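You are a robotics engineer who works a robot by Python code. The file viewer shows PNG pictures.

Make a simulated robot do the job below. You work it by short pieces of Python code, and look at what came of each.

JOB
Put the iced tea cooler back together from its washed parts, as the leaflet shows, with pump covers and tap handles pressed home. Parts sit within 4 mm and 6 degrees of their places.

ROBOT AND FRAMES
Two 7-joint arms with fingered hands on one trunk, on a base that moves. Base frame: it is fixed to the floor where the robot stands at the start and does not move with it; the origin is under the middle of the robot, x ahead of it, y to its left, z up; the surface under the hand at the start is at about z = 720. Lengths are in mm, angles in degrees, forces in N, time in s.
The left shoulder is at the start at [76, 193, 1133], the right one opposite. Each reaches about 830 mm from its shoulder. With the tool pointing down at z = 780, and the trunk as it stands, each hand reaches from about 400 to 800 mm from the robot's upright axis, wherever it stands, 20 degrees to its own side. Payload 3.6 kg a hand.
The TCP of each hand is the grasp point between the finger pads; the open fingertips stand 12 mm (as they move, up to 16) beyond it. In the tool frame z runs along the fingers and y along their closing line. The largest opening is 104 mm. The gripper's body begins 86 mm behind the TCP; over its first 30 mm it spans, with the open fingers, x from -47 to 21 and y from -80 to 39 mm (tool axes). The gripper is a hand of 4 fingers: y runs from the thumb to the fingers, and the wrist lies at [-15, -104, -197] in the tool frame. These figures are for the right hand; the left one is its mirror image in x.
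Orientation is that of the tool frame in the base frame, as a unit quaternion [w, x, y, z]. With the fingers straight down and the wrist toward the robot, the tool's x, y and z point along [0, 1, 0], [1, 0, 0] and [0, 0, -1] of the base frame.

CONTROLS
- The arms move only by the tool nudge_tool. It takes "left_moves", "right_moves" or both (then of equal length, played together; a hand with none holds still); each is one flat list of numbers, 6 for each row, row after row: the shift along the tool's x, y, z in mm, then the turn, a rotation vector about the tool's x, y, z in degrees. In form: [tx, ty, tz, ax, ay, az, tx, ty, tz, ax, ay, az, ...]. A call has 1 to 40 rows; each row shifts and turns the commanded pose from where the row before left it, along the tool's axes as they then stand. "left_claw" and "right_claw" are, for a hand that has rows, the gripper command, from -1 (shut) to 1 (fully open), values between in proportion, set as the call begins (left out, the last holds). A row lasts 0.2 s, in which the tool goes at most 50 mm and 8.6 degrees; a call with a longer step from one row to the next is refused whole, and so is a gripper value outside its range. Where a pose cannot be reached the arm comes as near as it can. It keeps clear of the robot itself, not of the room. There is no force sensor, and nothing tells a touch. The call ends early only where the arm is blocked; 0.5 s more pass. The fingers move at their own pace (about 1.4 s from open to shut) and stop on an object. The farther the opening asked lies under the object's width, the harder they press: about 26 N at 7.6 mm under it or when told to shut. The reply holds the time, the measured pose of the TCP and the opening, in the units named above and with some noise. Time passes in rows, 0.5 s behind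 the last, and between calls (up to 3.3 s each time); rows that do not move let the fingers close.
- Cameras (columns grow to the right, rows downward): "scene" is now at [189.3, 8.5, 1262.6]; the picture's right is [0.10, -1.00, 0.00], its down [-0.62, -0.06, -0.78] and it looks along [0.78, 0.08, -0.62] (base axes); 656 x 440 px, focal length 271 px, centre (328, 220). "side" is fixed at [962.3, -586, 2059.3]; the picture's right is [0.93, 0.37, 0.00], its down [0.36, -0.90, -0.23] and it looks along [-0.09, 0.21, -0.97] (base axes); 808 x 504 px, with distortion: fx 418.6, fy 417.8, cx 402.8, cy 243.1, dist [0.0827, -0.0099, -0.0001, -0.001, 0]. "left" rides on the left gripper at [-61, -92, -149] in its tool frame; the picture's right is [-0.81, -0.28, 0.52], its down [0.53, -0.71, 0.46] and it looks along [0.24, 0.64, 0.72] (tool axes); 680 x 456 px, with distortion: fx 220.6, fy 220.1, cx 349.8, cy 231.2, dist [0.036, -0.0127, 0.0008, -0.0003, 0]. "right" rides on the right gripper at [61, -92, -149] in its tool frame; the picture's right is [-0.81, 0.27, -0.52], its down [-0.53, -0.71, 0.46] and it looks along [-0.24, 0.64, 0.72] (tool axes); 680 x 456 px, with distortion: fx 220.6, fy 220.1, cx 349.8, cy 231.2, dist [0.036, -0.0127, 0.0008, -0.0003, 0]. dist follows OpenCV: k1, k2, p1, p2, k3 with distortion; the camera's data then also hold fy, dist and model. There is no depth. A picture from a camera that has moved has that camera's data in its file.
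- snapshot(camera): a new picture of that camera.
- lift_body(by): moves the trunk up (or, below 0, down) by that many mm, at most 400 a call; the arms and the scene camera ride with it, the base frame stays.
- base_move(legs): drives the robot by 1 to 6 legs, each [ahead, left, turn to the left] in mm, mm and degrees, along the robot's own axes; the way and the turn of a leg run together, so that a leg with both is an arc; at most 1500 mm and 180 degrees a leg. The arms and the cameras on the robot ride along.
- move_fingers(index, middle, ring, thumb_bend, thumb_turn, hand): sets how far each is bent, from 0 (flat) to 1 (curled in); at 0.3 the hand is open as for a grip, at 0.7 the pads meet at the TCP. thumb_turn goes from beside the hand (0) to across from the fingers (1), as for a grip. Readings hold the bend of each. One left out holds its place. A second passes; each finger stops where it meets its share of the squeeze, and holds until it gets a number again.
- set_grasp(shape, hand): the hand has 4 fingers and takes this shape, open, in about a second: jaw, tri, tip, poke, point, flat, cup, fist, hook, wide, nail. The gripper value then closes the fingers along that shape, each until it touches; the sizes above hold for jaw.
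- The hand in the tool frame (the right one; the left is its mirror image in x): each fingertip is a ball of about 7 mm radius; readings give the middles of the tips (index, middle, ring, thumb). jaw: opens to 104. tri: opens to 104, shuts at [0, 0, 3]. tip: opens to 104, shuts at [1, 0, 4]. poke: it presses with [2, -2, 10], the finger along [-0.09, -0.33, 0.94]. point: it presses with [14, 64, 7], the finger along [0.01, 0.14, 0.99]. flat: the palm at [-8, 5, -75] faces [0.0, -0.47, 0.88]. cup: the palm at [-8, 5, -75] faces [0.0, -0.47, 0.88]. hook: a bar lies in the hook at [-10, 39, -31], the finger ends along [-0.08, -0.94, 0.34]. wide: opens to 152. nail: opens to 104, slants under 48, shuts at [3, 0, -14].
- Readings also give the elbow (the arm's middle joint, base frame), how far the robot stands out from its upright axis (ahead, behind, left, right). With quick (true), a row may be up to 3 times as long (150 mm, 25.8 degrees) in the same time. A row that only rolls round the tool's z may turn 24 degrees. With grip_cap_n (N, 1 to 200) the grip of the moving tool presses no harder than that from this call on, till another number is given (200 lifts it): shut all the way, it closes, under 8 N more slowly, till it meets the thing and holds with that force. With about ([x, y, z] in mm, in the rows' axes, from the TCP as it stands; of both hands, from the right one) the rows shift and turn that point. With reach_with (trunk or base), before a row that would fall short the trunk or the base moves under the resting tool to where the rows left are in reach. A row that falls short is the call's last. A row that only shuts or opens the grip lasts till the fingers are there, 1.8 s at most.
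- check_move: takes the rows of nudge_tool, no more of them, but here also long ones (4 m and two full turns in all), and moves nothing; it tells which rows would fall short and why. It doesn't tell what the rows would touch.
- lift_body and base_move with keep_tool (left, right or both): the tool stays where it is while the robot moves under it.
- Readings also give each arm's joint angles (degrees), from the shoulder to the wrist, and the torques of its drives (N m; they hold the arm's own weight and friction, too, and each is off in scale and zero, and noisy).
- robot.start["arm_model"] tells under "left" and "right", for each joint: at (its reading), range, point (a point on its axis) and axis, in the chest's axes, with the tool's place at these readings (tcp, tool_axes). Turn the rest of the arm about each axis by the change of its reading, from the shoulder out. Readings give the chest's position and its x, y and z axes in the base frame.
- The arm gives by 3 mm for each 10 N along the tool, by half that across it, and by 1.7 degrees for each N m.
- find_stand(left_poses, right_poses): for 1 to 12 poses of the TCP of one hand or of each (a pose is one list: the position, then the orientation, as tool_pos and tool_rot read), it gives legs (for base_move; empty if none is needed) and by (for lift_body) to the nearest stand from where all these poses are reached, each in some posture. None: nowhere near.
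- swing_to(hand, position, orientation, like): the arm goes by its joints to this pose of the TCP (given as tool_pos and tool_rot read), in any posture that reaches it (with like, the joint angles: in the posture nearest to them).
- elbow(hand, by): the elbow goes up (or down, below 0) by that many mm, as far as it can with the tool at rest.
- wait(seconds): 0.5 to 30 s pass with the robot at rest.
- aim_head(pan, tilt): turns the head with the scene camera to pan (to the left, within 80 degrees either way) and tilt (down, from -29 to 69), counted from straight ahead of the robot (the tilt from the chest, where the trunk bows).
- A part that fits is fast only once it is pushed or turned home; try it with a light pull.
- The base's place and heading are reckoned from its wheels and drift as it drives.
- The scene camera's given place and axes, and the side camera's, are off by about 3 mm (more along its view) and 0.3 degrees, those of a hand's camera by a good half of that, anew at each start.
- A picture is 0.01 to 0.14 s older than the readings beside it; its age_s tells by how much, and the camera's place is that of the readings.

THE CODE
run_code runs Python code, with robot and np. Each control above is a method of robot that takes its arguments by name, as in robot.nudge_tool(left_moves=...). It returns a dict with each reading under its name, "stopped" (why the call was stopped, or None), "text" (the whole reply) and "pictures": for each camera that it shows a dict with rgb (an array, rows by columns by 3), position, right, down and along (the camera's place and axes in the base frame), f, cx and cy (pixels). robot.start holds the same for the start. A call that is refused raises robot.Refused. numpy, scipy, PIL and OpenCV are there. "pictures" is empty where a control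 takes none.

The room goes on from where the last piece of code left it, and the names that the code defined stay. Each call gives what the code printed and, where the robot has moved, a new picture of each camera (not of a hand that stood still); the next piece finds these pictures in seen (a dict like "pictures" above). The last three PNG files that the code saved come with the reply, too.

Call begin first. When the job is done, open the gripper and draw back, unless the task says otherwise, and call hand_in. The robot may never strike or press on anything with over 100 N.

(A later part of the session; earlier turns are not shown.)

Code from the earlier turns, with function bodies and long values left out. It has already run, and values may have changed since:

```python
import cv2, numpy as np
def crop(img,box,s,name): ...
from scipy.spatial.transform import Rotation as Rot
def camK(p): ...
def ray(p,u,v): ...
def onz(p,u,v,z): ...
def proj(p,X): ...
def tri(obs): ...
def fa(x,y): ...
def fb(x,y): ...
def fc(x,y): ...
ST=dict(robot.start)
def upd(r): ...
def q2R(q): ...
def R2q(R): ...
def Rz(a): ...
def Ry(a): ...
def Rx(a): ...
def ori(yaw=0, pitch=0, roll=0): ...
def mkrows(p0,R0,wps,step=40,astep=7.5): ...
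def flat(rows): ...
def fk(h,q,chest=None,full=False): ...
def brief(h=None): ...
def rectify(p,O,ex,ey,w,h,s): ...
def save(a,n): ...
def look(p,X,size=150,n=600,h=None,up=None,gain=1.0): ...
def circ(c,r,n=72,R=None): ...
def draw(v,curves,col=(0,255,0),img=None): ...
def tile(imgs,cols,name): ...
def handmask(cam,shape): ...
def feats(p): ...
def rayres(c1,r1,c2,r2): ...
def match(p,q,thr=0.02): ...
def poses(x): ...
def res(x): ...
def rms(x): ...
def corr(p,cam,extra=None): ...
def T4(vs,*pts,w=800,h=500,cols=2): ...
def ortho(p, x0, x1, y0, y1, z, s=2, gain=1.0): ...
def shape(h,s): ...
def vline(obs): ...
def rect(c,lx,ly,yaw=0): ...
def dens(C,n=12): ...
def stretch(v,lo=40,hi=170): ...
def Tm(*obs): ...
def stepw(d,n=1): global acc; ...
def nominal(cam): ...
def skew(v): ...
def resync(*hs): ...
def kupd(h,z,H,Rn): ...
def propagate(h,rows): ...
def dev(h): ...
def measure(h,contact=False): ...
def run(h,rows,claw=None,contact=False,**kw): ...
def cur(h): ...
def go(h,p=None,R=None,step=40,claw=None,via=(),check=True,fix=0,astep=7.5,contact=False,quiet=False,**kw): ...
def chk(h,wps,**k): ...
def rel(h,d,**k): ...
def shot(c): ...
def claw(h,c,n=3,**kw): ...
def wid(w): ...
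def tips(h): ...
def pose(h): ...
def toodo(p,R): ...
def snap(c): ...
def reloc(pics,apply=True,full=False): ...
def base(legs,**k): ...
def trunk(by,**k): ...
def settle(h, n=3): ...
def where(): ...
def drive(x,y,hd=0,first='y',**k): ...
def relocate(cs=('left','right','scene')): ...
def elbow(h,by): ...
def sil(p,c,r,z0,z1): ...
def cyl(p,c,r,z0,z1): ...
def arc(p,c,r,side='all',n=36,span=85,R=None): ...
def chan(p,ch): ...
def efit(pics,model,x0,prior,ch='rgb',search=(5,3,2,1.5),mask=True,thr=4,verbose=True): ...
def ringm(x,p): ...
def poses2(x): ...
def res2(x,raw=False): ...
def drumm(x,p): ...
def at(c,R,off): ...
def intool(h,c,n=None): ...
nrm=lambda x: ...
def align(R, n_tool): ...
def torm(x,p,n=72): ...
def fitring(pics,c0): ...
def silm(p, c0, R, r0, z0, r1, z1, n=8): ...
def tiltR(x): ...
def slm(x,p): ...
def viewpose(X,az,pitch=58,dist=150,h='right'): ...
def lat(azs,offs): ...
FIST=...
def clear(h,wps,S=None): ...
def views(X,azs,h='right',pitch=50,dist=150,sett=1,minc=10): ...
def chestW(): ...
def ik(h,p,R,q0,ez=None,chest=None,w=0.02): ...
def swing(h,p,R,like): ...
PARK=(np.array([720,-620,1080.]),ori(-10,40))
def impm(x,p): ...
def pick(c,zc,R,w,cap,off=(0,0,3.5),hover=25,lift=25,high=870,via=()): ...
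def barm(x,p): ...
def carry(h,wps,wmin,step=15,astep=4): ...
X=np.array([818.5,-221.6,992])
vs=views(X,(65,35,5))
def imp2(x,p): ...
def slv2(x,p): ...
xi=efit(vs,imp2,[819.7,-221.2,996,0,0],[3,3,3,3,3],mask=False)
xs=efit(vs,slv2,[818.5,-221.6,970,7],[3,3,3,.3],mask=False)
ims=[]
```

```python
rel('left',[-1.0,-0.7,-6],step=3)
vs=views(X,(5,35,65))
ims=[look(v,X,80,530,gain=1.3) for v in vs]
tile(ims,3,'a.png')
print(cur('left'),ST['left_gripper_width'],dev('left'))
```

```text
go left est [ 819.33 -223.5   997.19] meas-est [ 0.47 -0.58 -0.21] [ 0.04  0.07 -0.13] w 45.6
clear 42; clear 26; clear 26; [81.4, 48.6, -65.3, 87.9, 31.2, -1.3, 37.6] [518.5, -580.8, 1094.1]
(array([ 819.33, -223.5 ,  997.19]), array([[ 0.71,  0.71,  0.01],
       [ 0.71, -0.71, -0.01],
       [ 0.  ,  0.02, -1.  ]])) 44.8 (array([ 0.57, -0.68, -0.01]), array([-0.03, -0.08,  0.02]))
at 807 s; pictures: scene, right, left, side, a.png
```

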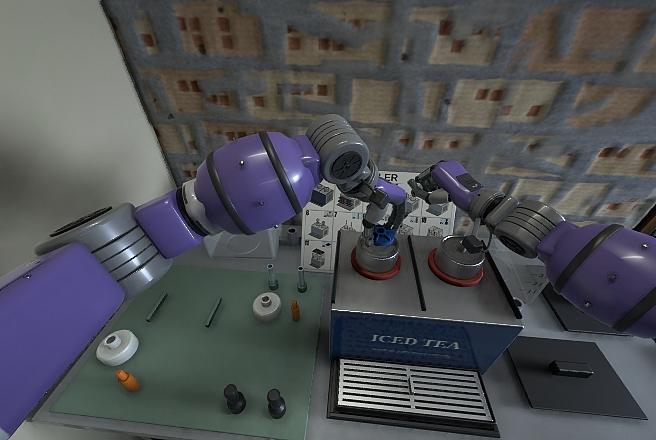

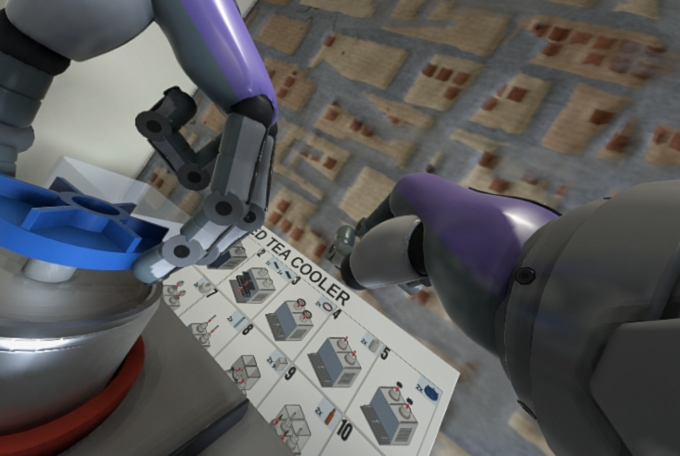

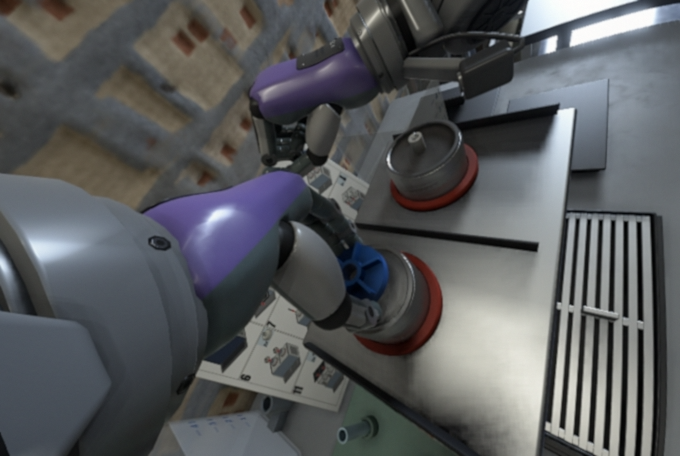

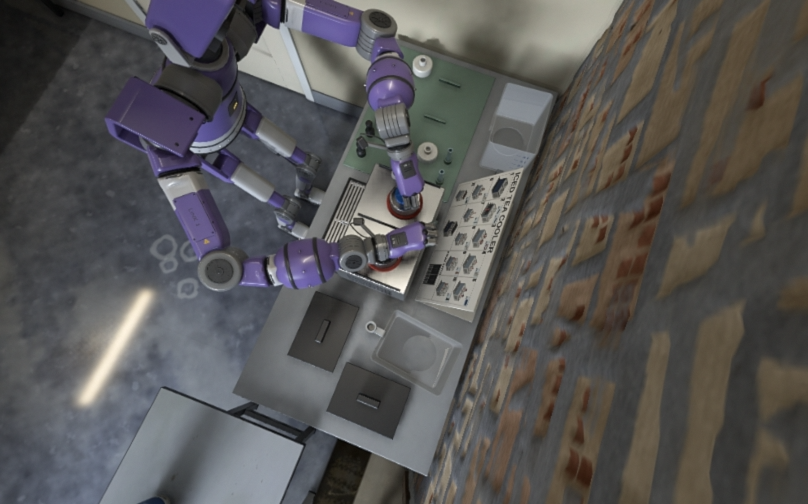

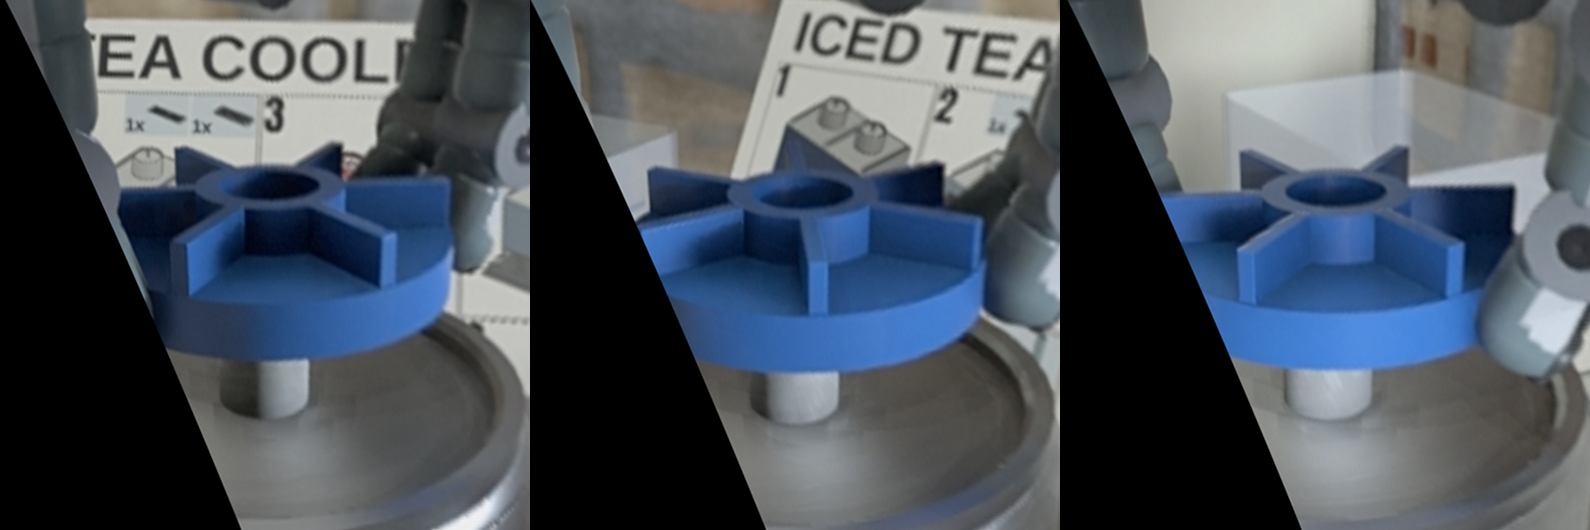

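```python
rel('left',[-0.5,0.7,0],step=3)
ims=[look(shot('right'),X,80,400,gain=1.3)]
for i in range(3):
    rel('left',[0,0,-2],step=1.0,contact=True); ims.append(look(shot('right'),X,80,400,gain=1.3)); print(ST['left_fingertips'])
tile(ims,4,'a.png')
```

```text
go left est [ 818.83 -222.8   997.19] meas-est [ 1.07 -1.38 -0.01] [-0.03 -0.08  0.02] w 44.8
go left est [ 818.83 -222.8   995.19] meas-est [ 0.17 -1.78 -0.01] [-0.03 -0.08  0.02] w 44.8
[[-8.0, 29.4, 4.0], [7.7, 27.9, 3.6], [24.9, -3.3, -65.7], [-0.8, -32.6, 3.0]]
go left est [ 818.83 -222.8   993.19] meas-est [-0.33 -0.47 -1.51] [-0.03 -0.08  0.02] w 44.8
[[-8.0, 29.4, 4.0], [7.7, 27.9, 3.6], [24.9, -3.3, -65.7], [-0.8, -32.6, 3.0]]
go left est [ 818.83 -222.8   991.19] meas-est [0.08 0.52 0.69] [-0.03 -0.08  0.02] w 43.9
[[-8.7, 28.1, 3.9], [8.3, 29.1, 4.4], [24.9, -3.3, -65.7], [0.8, -33.5, 1.8]]
at 810 s; pictures: scene, left, side, a.png
```

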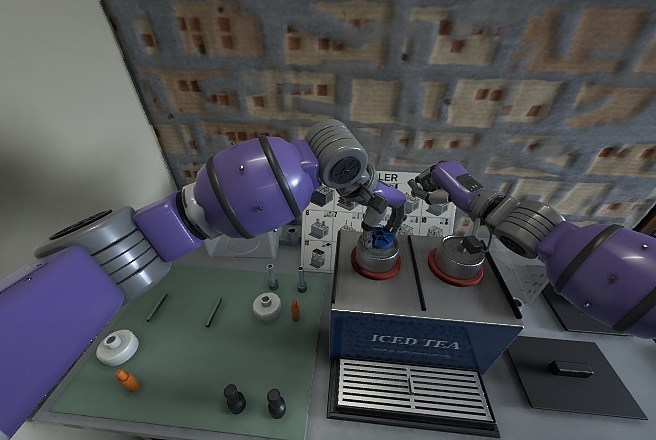

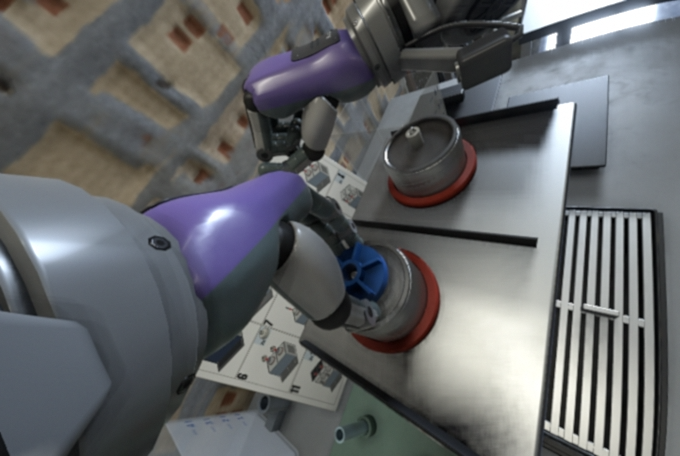

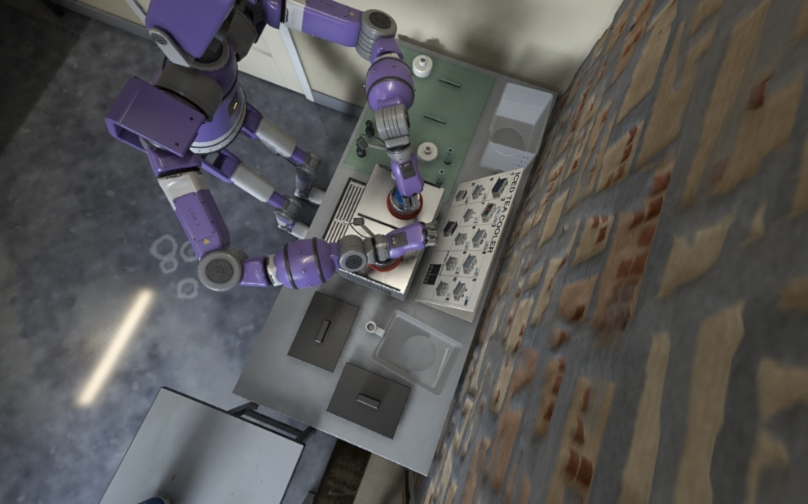

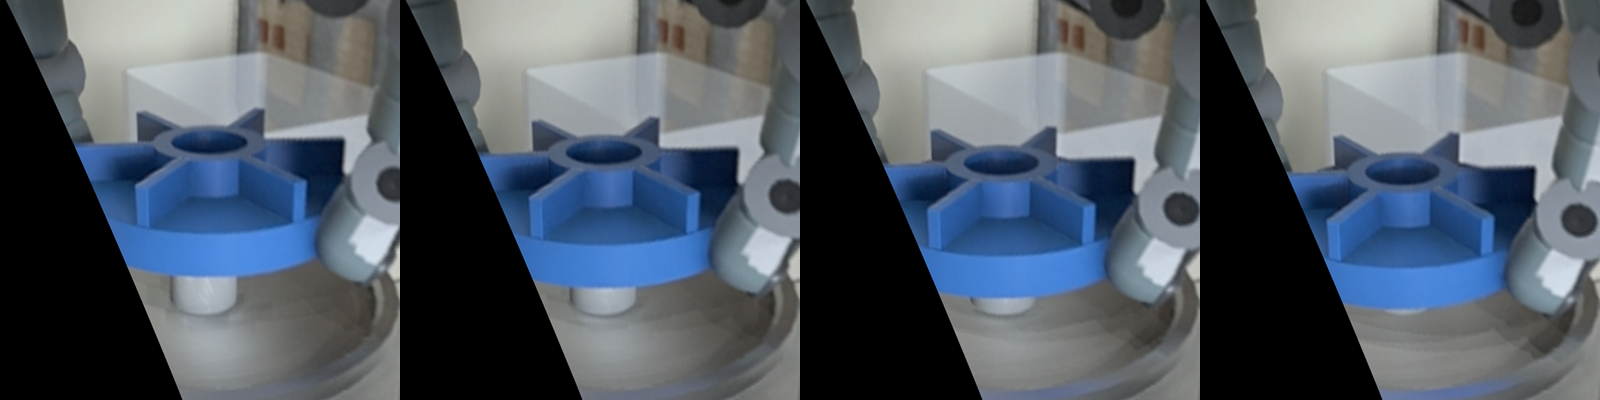

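```python
ims=[]
for i in range(4):
    rel('left',[0,0,-2],step=1.0,contact=True); ims.append(look(shot('right'),X,80,400,gain=1.3)); print(ST['left_fingertips'])
tile(ims,4,'a.png')
```

```text
go left est [ 818.83 -222.8   989.19] meas-est [-0.62  0.23 -1.01] [-0.03 -0.08  0.02] w 43.9
[[-8.7, 28.1, 3.9], [8.3, 29.1, 4.4], [24.9, -3.3, -65.7], [0.8, -33.5, 1.8]]
go left est [ 818.83 -222.8   987.19] meas-est [-0.53 -0.47 -0.81] [-0.03 -0.08  0.02] w 44.7
[[-8.7, 28.1, 3.9], [8.3, 29.1, 4.4], [24.9, -3.3, -65.7], [0.8, -33.5, 1.8]]
go left est [ 818.83 -222.8   985.19] meas-est [0.08 0.32 0.59] [-0.03 -0.08  0.02] w 44.7
[[-8.7, 28.1, 3.9], [8.3, 29.1, 4.4], [24.9, -3.3, -65.7], [0.8, -33.5, 1.8]]
go left est [ 818.83 -222.8   983.19] meas-est [-0.02  0.52  0.09] [-0.03 -0.08  0.02] w 44.7
[[-8.7, 28.1, 3.9], [8.3, 29.1, 4.4], [24.9, -3.3, -65.7], [0.8, -33.5, 1.8]]
at 812 s; pictures: scene, left, side, a.png
```

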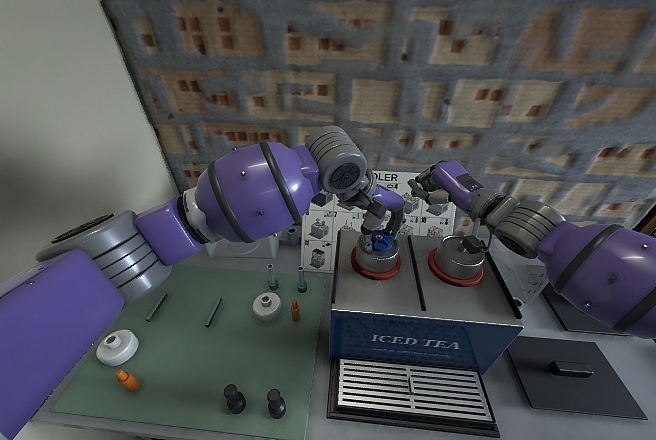

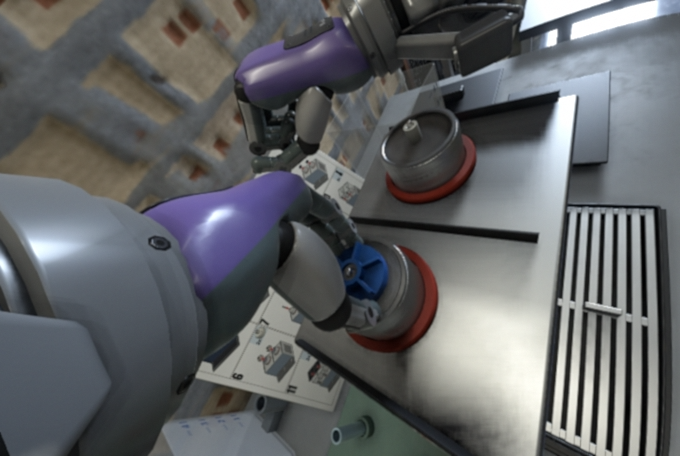

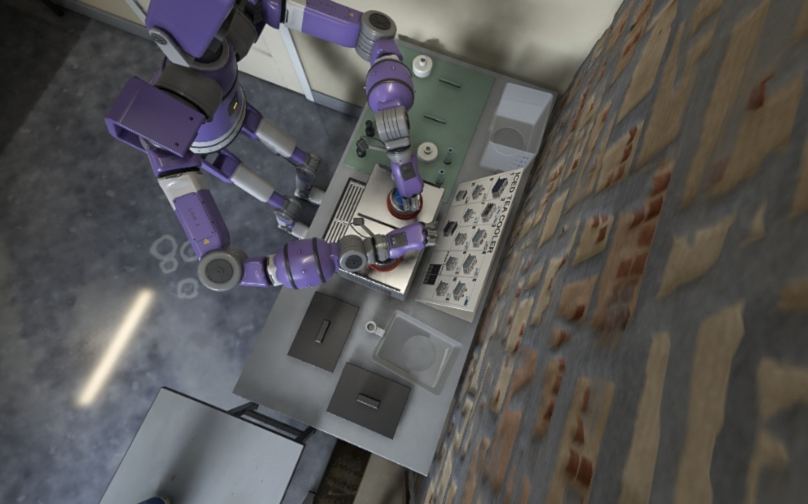

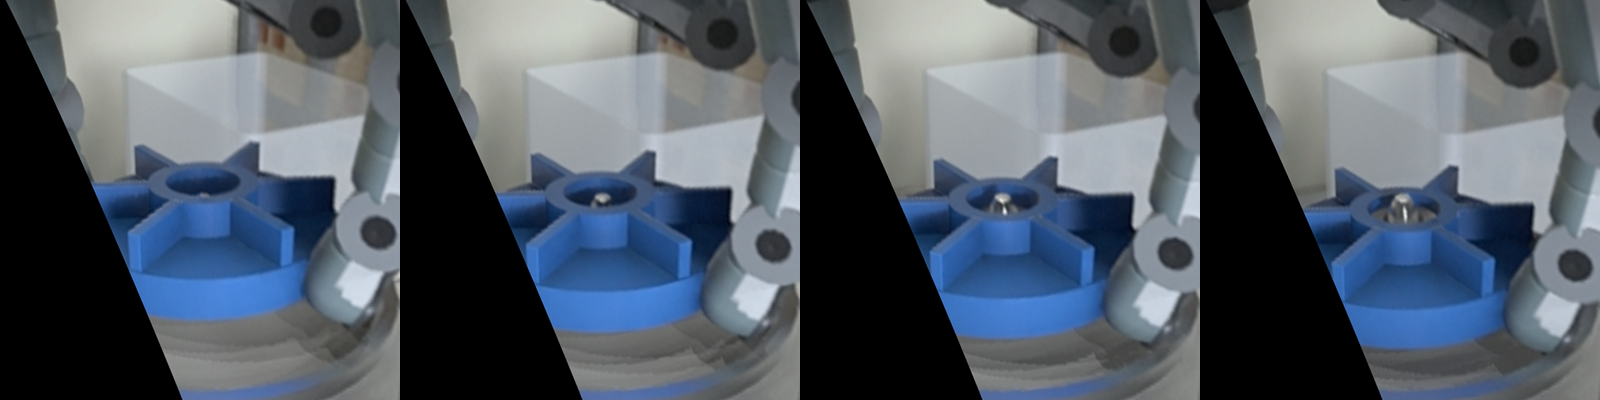

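```python
claw('left',wid(66),5,contact=True); print(ST['left_fingertips'],ST['left_gripper_width'])
ims=[look(shot('right'),X,100,500,gain=1.3)]
rel('left',[0,0,40],step=8)
ims.append(look(shot('right'),X,100,500,gain=1.3))
ims.append(look(shot('left'),X-[0,0,12],100,500,gain=1.3))
tile(ims,3,'a.png')
```

```text
[[-8.3, 39.9, 3.8], [8.8, 41.4, 3.9], [24.3, -6.7, -56.3], [0.7, -40.0, 3.9]] 72.5
go left est [ 818.7  -223.14 1022.92] meas-est [-0.2  -0.53 -0.43] [-0.09  0.11 -0.11] w 65.5
at 817 s; pictures: scene, left, side, a.png
```

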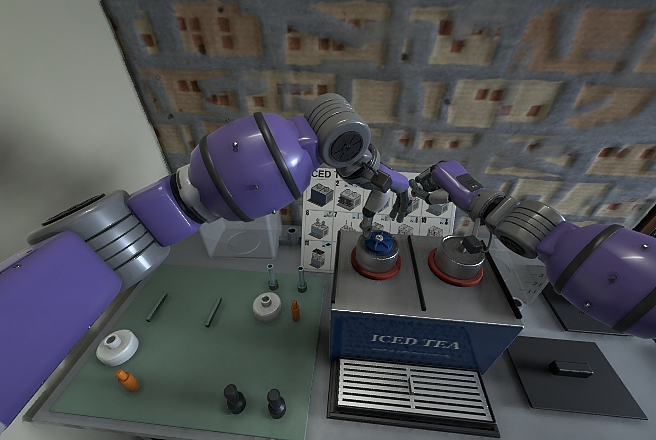

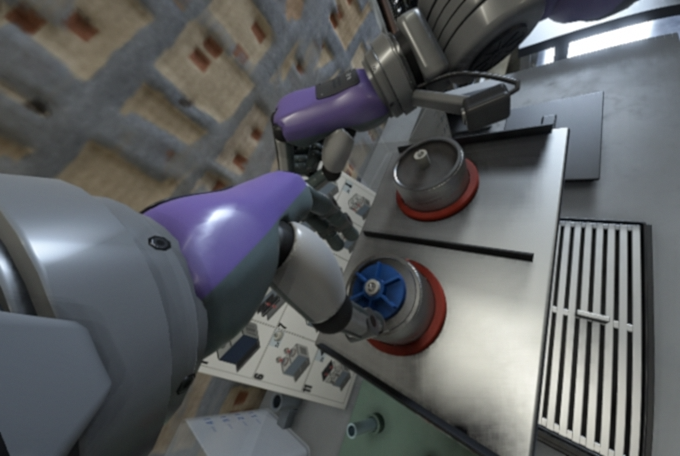

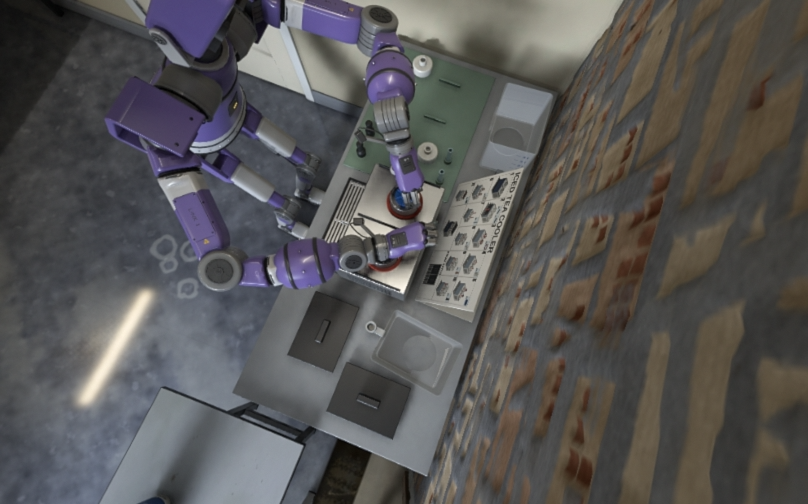

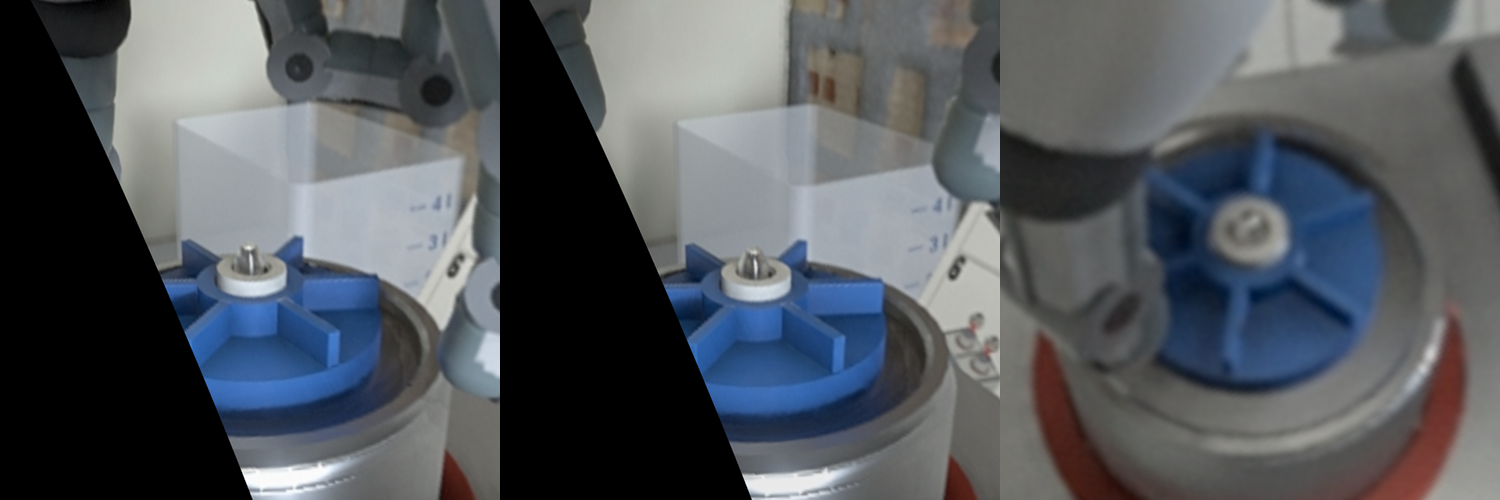

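```python
STACK=[993,993]
rel('left',[0,0,30])
print(clear('right',[(np.array([900,-420,1090.]),cur('right')[1]),(np.array(PARK,float) if not isinstance(PARK,tuple) or len(PARK)==3 else PARK[0],ori(-10,40))]))
print(PARK)
print(FIST)
```

```text
go left est [ 817.94 -223.08 1053.06] meas-est [-1.33  0.41  1.13] [0.12 0.1  0.03] w 65.5
35.238436590148154
(array([ 720., -620., 1080.]), array([[ 0.17,  0.75,  0.63],
       [ 0.98, -0.13, -0.11],
       [ 0.  ,  0.64, -0.77]]))
[[   0.   20.  -30.   22.]
 [ -25.   15.  -35.   22.]
 [  15.   15.  -25.   15.]
 [   0.  -30.  -55.   22.]
 [   0.  -40.  -85.   22.]
 [ -20.  -10.  -80.   30.]
 [ -12.  -45. -120.   38.]
 [ -15.  -70. -155.   45.]
 [ -15. -104. -197.   52.]
 [  61.  -92. -149.   24.]
 [  30. -100. -175.   20.]]
at 817 s; pictures: scene, left, side
```

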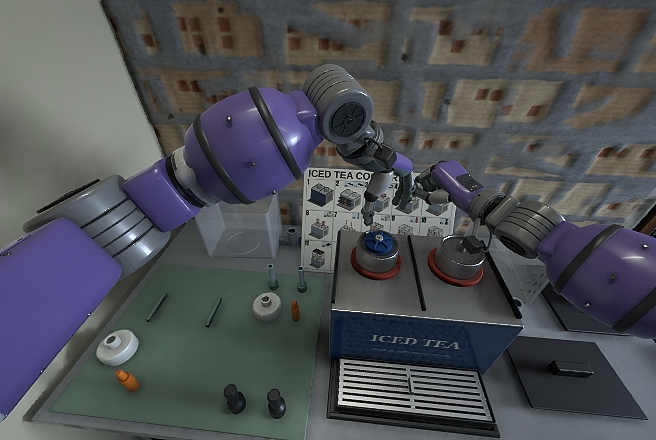

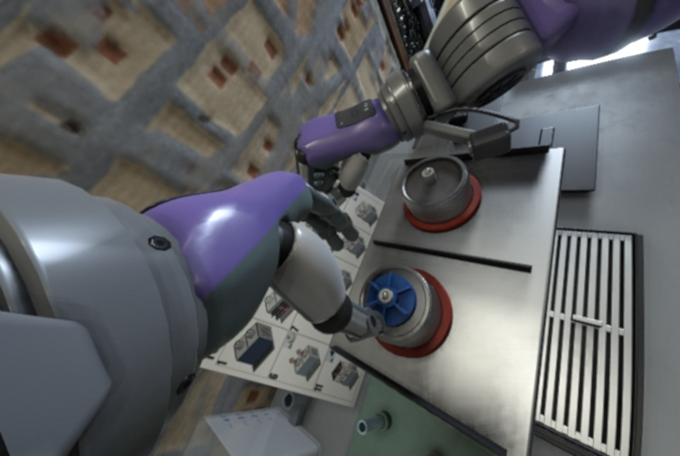

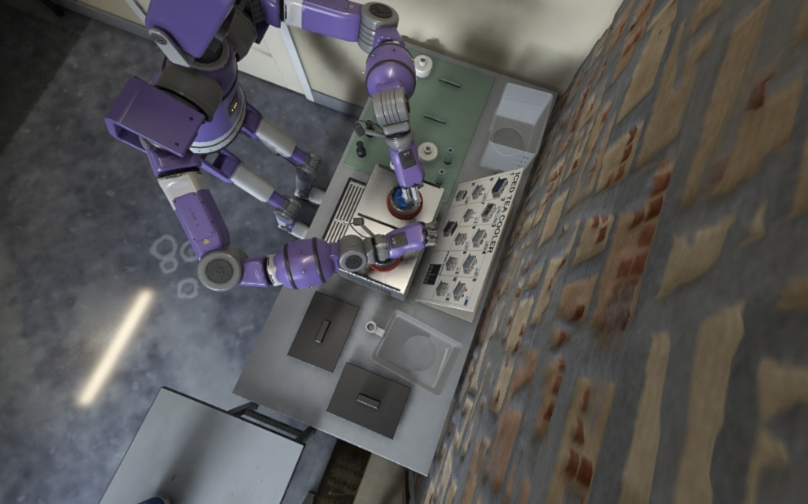

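```python
go('right',PARK[0],PARK[1],via=[(np.array([900,-420,1090.]),cur('right')[1])])
print({k:v for k,v in ST.items() if k not in('text','pictures')})
go('left',[880,60,1020],ori(0,30),via=[(np.array([820,-100,1060.]),ori(-30,10))])
settle('left',1)
L1=shot('left'); S1=shot('scene')
XI=np.array([1067,-29,735.])
tile([look(L1,XI,300,700,gain=1.4),look(S1,XI,300,700,gain=1.4)],2,'a.png')
```

```text
go right est [ 721.34 -619.78 1080.79] meas-est [0.5  0.09 0.3 ] [ 0.06 -0.01  0.01] w 96.4
{'stopped': None, 'clock': 821.1, 'left_tool_pos': [815.6, -220.2, 1054.1], 'left_tool_rot': [0.007, 0.923, 0.384, 0.003], 'left_gripper_width': 65.5, 'left_shape': 'tri', 'left_bend': [0.44, 0.45, 0.95, 0.46, 0.99], 'left_fingertips': [[-8.3, 39.9, 3.8], [8.6, 41.0, 3.6], [25.3, -7.3, -54.6], [0.3, -41.6, 3.1]], 'left_joint angles': [101.7, 18.9, -64.2, 90.5, 63.8, -75.6, 20.3], 'left_joint torques': [11.58, -0.04, 4.3, 1.89, -0.23, 0.92, 0.03], 'left_elbow': [618.0, 103.0, 1152.2], 'right_tool_pos': [721.7, -617.6, 1081.1], 'right_tool_rot': [0.261, 0.719, 0.605, 0.221], 'right_gripper_width': 96.4, 'right_shape': 'fist', 'right_bend': [1.0, 1.0, 1.0, 0.86, 0.84], 'right_fingertips': [[5.8, -6.1, -57.8], [-8.3, -6.6, -57.4], [-25.3, -10.0, -62.9], [19.5, 18.3, -19.4]], 'right_joint angles': [-17.9, 58.8, 50.5, 129.8, 33.3, -38.4, 40.4], 'right_joint torques': [3.09, 8.42, 5.97, 1.91, -0.33, 0.69, 0.07], 'right_elbow': [235.9, -642.3, 1089.5], 'trunk travel left (down, up)': [-439.0, 98.0], 'robot x, y, heading': [255.7, -168.4, 0.5], 'stands out': [622.0, 260.0, 342.0, 553.0], 'chest position': [300.0, -169.0, 1215.8], 'chest axes': [[0.9084, 0.0063, -0.4179], [-0.007, 1.0, 0.0], [0.4179, 0.0029, 0.9085]], 'head pan, tilt': [5.6, 38.5], 'arm_model': {'left': {'at': [74.23, 30.92,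 -9.75, 118.01, 35.24, -115.08, 24.08], 'range': [[-66.0, 170.0], [-23.0, 147.0], [-147.0, 147.0], [2.0, 144.0], [-164.0, 164.0], [-115.0, 115.0], [-172.0, 172.0]], 'point': [[20.0, 124.6, 0.0], [20.0, 192.6, 0.0], [97.3, 240.7, -21.8], [287.8, 348.7, -45.8], [306.8, 325.9, 46.2], [291.6, 253.5, 227.6], [342.5, 253.5, 206.6]], 'axis': [[0.0, -1.0, 0.0], [0.2718, 0.0, 0.9623], [-0.8256, -0.5138, 0.2332], [0.4413, -0.8455, -0.3006], [0.0773, 0.3695, -0.926], [-0.1553, -0.913, -0.3773], [-0.9247, 0.0, 0.3806]], 'slides': [False, False, False, False, False, False, False], 'tcp': [482.0, 238.5, 111.0], 'tool_axes': [[0.0, 1.0, 0.0], [0.8605, 0.0, 0.5095], [0.5095, 0.0, -0.8605]]}, 'right': {'at': [90.4, 47.33, -46.63, 115.52, -131.56, 93.68, -130.27], 'range': [[-66.0, 170.0], [-23.0, 147.0], [-147.0, 147.0], [2.0, 144.0], [-164.0, 164.0], [-115.0, 115.0], [-172.0, 172.0]], 'point': [[20.0, -124.6, 0.0], [20.0, -192.6, 0.0], [83.4, -261.4, 0.4], [246.9, -407.7, 21.6], [288.5, -350.6, 87.6], [325.0, -201.5, 209.2], [375.8, -201.5, 188.3]], 'axis': [[0.0, -1.0, 0.0], [0.0069, 0.0, -1.0], [0.6777, -0.7353, 0.0047], [-0.5099, -0.4654, 0.7234], [0.1861, 0.7614, 0.621], [-0.2902, 0.6464, -0.7056], [0.9248, -0.0001, -0.3804]], 'slides': [False, False, False, False, False, False, False], 'tcp': [515.4, -186.6, 92.8], 'tool_axes': [[0.0001, 1.0, 0.0], [0.8604, -0.0001, 0.5097], [0.5097, -0.0001, -0.8604]]}}, "right joints allow a turn about the tool's z of": [80.0, -20.0], "left joints allow a turn about the tool's z of": [80.0, -130.0], 'right hand out of reach, approached as far as the arm can': 'row 1'}
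go left est [ 880.08   60.81 1018.46] meas-est [ 0.06  0.34 -0.57] [-0.08  0.13  0.07] w 65.6
at 825 s; pictures: scene, right, left, side, a.png
```

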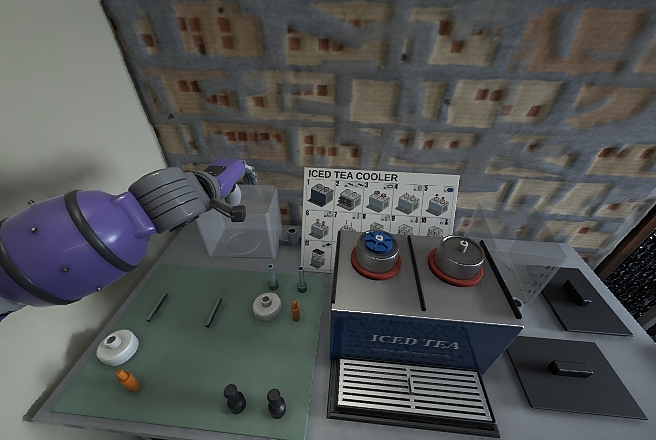

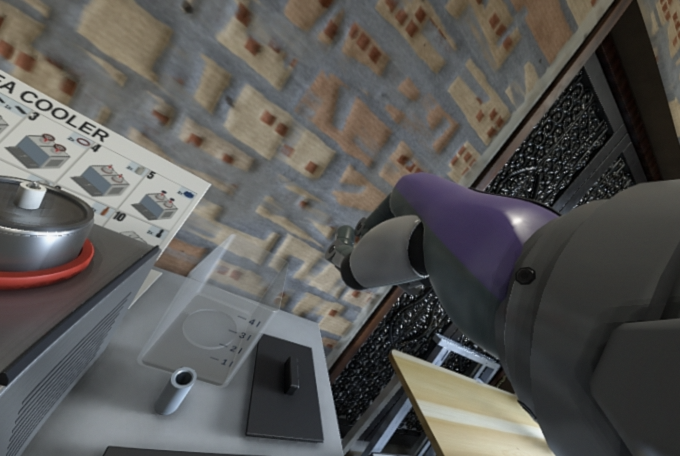

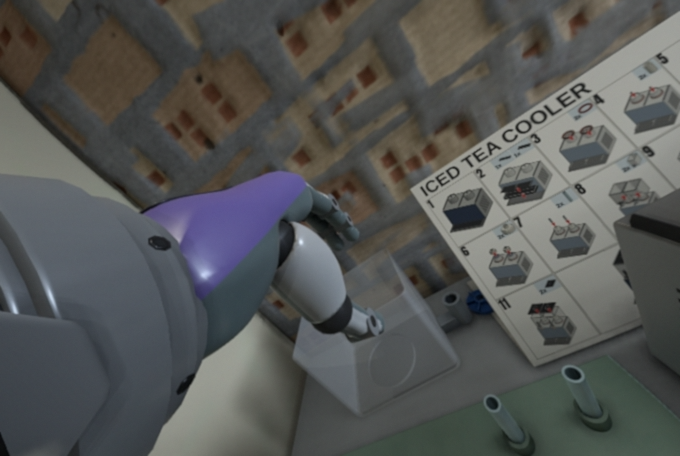

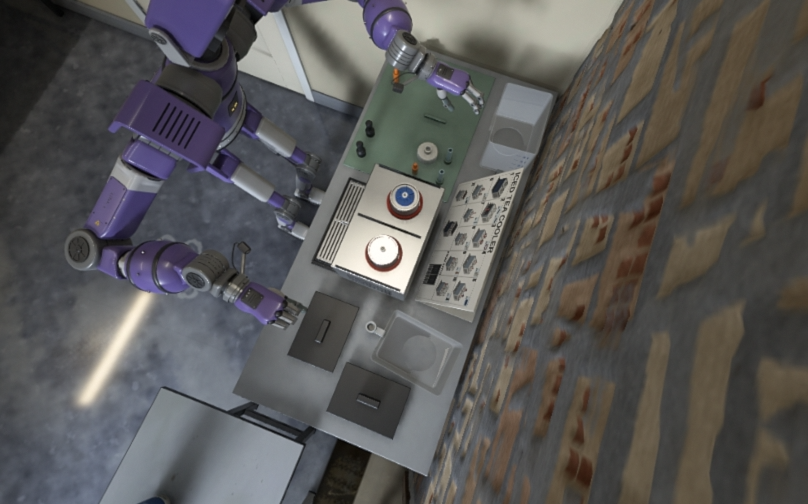

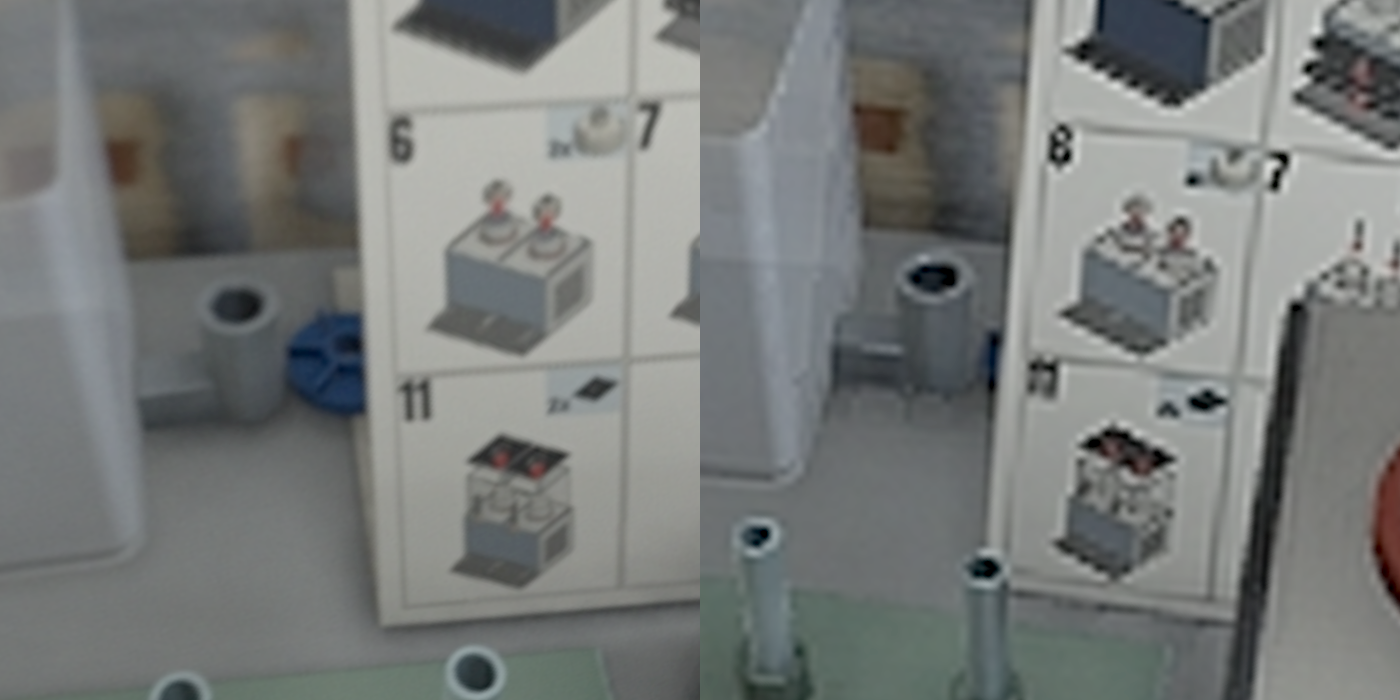

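```python
shape('left','jaw'); claw('left',wid(56),4)
B1v=[]
for p,R in (([880,230,1010],ori(10,25)),([900,130,1010],ori(35,20)),([880,200,940],ori(25,35))):
    go('left',p,R); settle('left',1); B1v.append(shot('left'))
XB=np.array([1044,166,830.])
top=np.array([[968,264,900],[979,58,900],[1120,68,900],[1110,275,900],[968,264,900]],float)
ims=[]
for v in B1v:
    l=look(v,XB,400,530,gain=1.3); ims.append(draw(l,[top[i:i+1] for i in range(4)]))
tile(ims,3,'a.png')
```

```text
go left est [ 878.46  229.78 1009.97] meas-est [-1.32 -0.22  0.02] [-0.13 -0.15  0.05] w 56.0
go left est [ 900.48  130.39 1010.25] meas-est [0.47 0.39 0.24] [ 0.09 -0.02 -0.16] w 56.0
go left est [880.26 200.07 939.58] meas-est [ 0.2   0.07 -0.49] [ 0.11 -0.22 -0.11] w 56.2
at 835 s; pictures: scene, left, side, a.png
```

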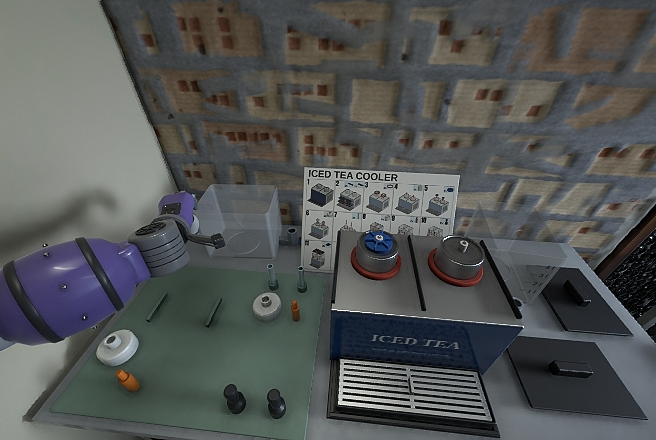

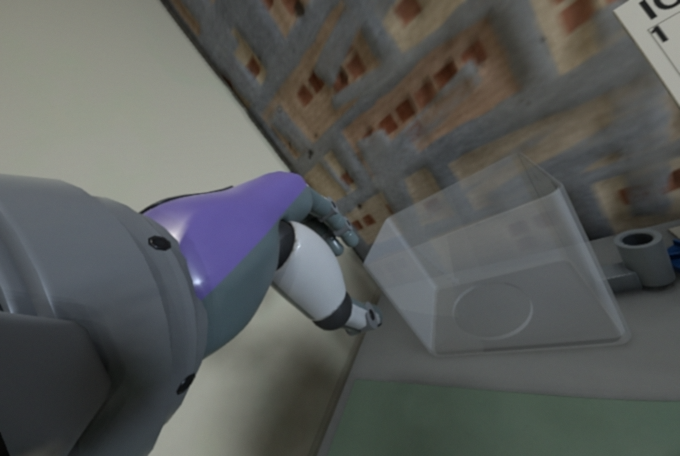

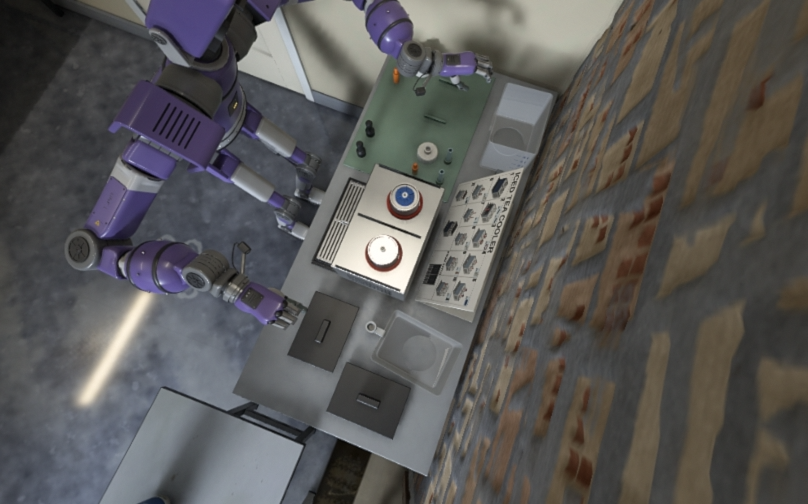

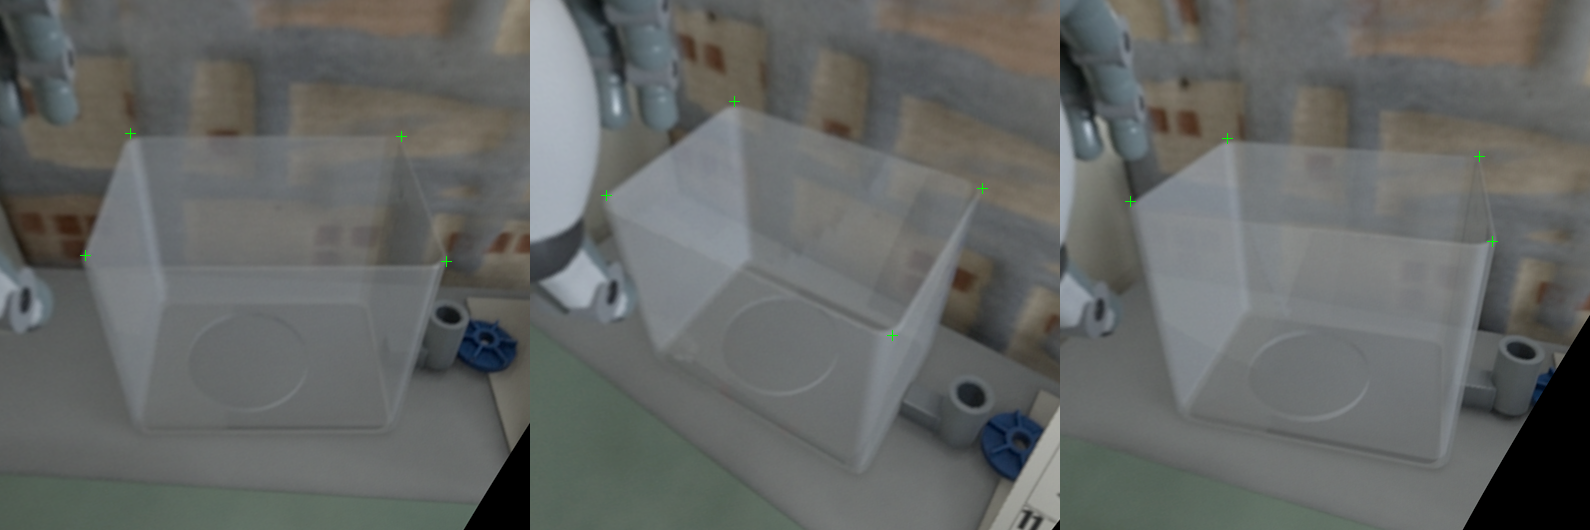

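```python
def rodR(yaw,ax=0,ay=0): return Rot.from_rotvec(np.radians([ax,ay,0])).as_matrix()@Rz(yaw)
def bowlc(c,R,D,p,parts='tbhk'):
    xf,xb,w,H,rh,tx,tz,tro,tri_=D   # front, back (local x), half width, height, hole r, tap x, tap top, tap radii
    out=[]; L=lambda a,b,n=16: c+np.linspace(a,b,n)@R.T
    m=12
    cam=R.T@(p['position']-c)
    if 't' in parts:
        out+=[L([xf+m,w,H],[xb-m,w,H]),L([xf+m,-w,H],[xb-m,-w,H]),L([xf,-w+m,H],[xf,w-m,H],12),L([xb,-w+m,H],[xb,w-m,H],12)]
    if 'b' in parts:
        if cam[1]>w: out.append(L([xf+m,w,0],[xb-m,w,0]))
        else: out.append(L([xf+m,-w,0],[xb-m,-w,0]))
    if 'h' in parts: out.append(circ(c+R@[0,0,1.5],rh,n=40,R=R))
    if 'k' in parts: out+=[circ(c+R@[tx,0,tz],tri_,n=16,R=R),arc(p,c+R@[tx,0,tz],tro,'far',n=12,R=R)]
    return out
def bm(x,p): return bowlc(np.array([x[0],x[1],720.5]),Rz(x[2]),x[3:],p)
xb1=efit(B1v,bm,[1042,180,93,-120,90,73,180,52,-163,61.5,15,10],[5,5,3,5,5,4,4,4,5,4,2,2],search=(4,3,2,1.5),thr=2)
ims=[]
for v in B1v:
    l=look(v,XB+[0,-20,-20],380,530,gain=1.3); ims.append(draw(l,bm(xb1,v)))
tile(ims,3,'a.png')
```

```text
fit [1043.39  181.1    94.42 -120.5    90.79   73.49  176.93   53.36 -165.32   54.9    17.03   10.14] n [131, 126, 132] med [0.35, 0.38, 0.29]
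at 835 s; pictures: a.png
```

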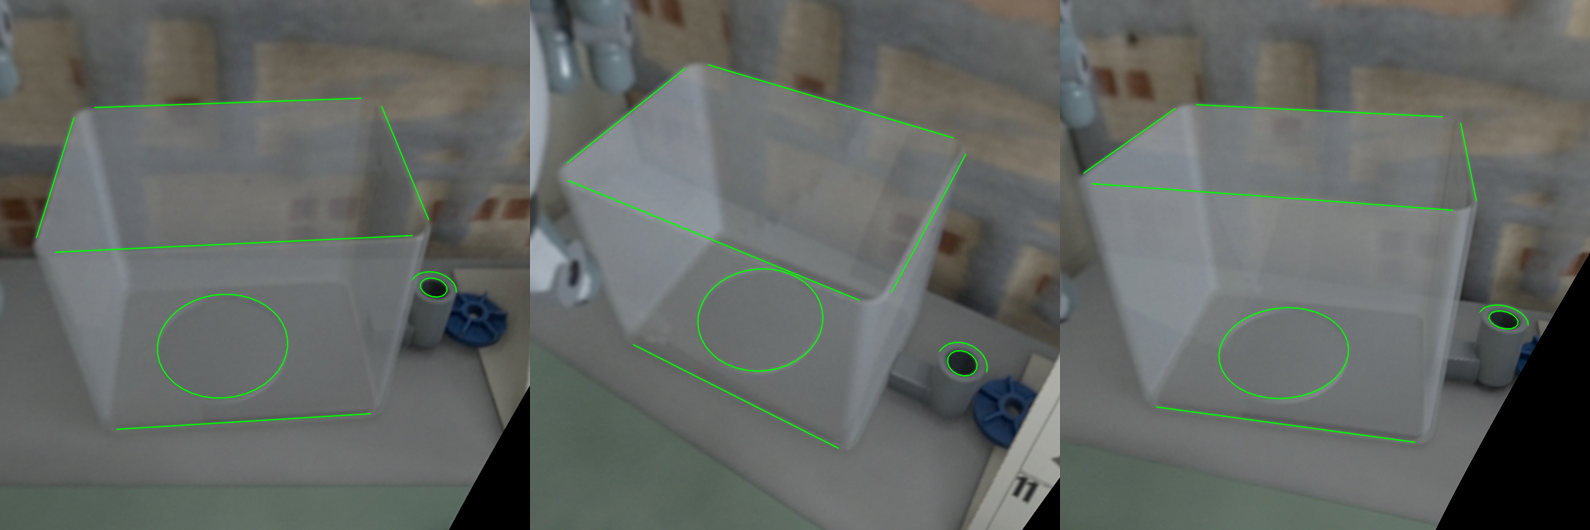

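```python
BD=xb1[3:].copy(); cB=np.array([xb1[0],xb1[1],720.5]); RB=Rz(xb1[2])
gp=cB+RB@[-18,72,177-58]; Rg=ori(xb1[2]-90,30); g=at(gp,Rg,[0,0,3.5]); print(gp,g)
print(chk('left',[(g+[0,0,100],Rg),(g,Rg),(g+[0,110,15],Rg)])[:600])
go('left',g+[0,0,100],Rg,via=[(np.array([900,190,950.]),ori(15,30))])
a0=shot('left')
go('left',g,Rg,step=12,contact=True)
a1=shot('left'); print(ST['left_joint angles'],ST['left_elbow'],ST['left_joint torques'])
tile([a0,a1],2,'a.png')
```

```text
[972.99 157.6  839.5 ] [971.25 157.47 842.53]
every row is in reach
left fingertips at the last pose, as now bent (base frame): [[1001.0, 266.0, 872.0], [1000.0, 283.0, 872.0], [998.0, 299.0, 876.0], [939.0, 267.0, 837.0]]
go left est [970.89 157.89 941.61] meas-est [-0.36  0.38 -0.92] [-0.03  0.02  0.2 ] w 56.2
go left est [971.25 157.47 842.53] meas-est [ 0.08 -2.29  3.06] [ 0.11 -0.09 -0.28] w 56.2
[70.8, 41.3, -58.2, 63.6, -0.2, -21.6, 68.4] [507.6, 212.6, 1046.6] [10.34, 3.88, 3.15, 2.54, -0.22, 0.7, 0.11]
at 840 s; pictures: scene, left, side, a.png
```

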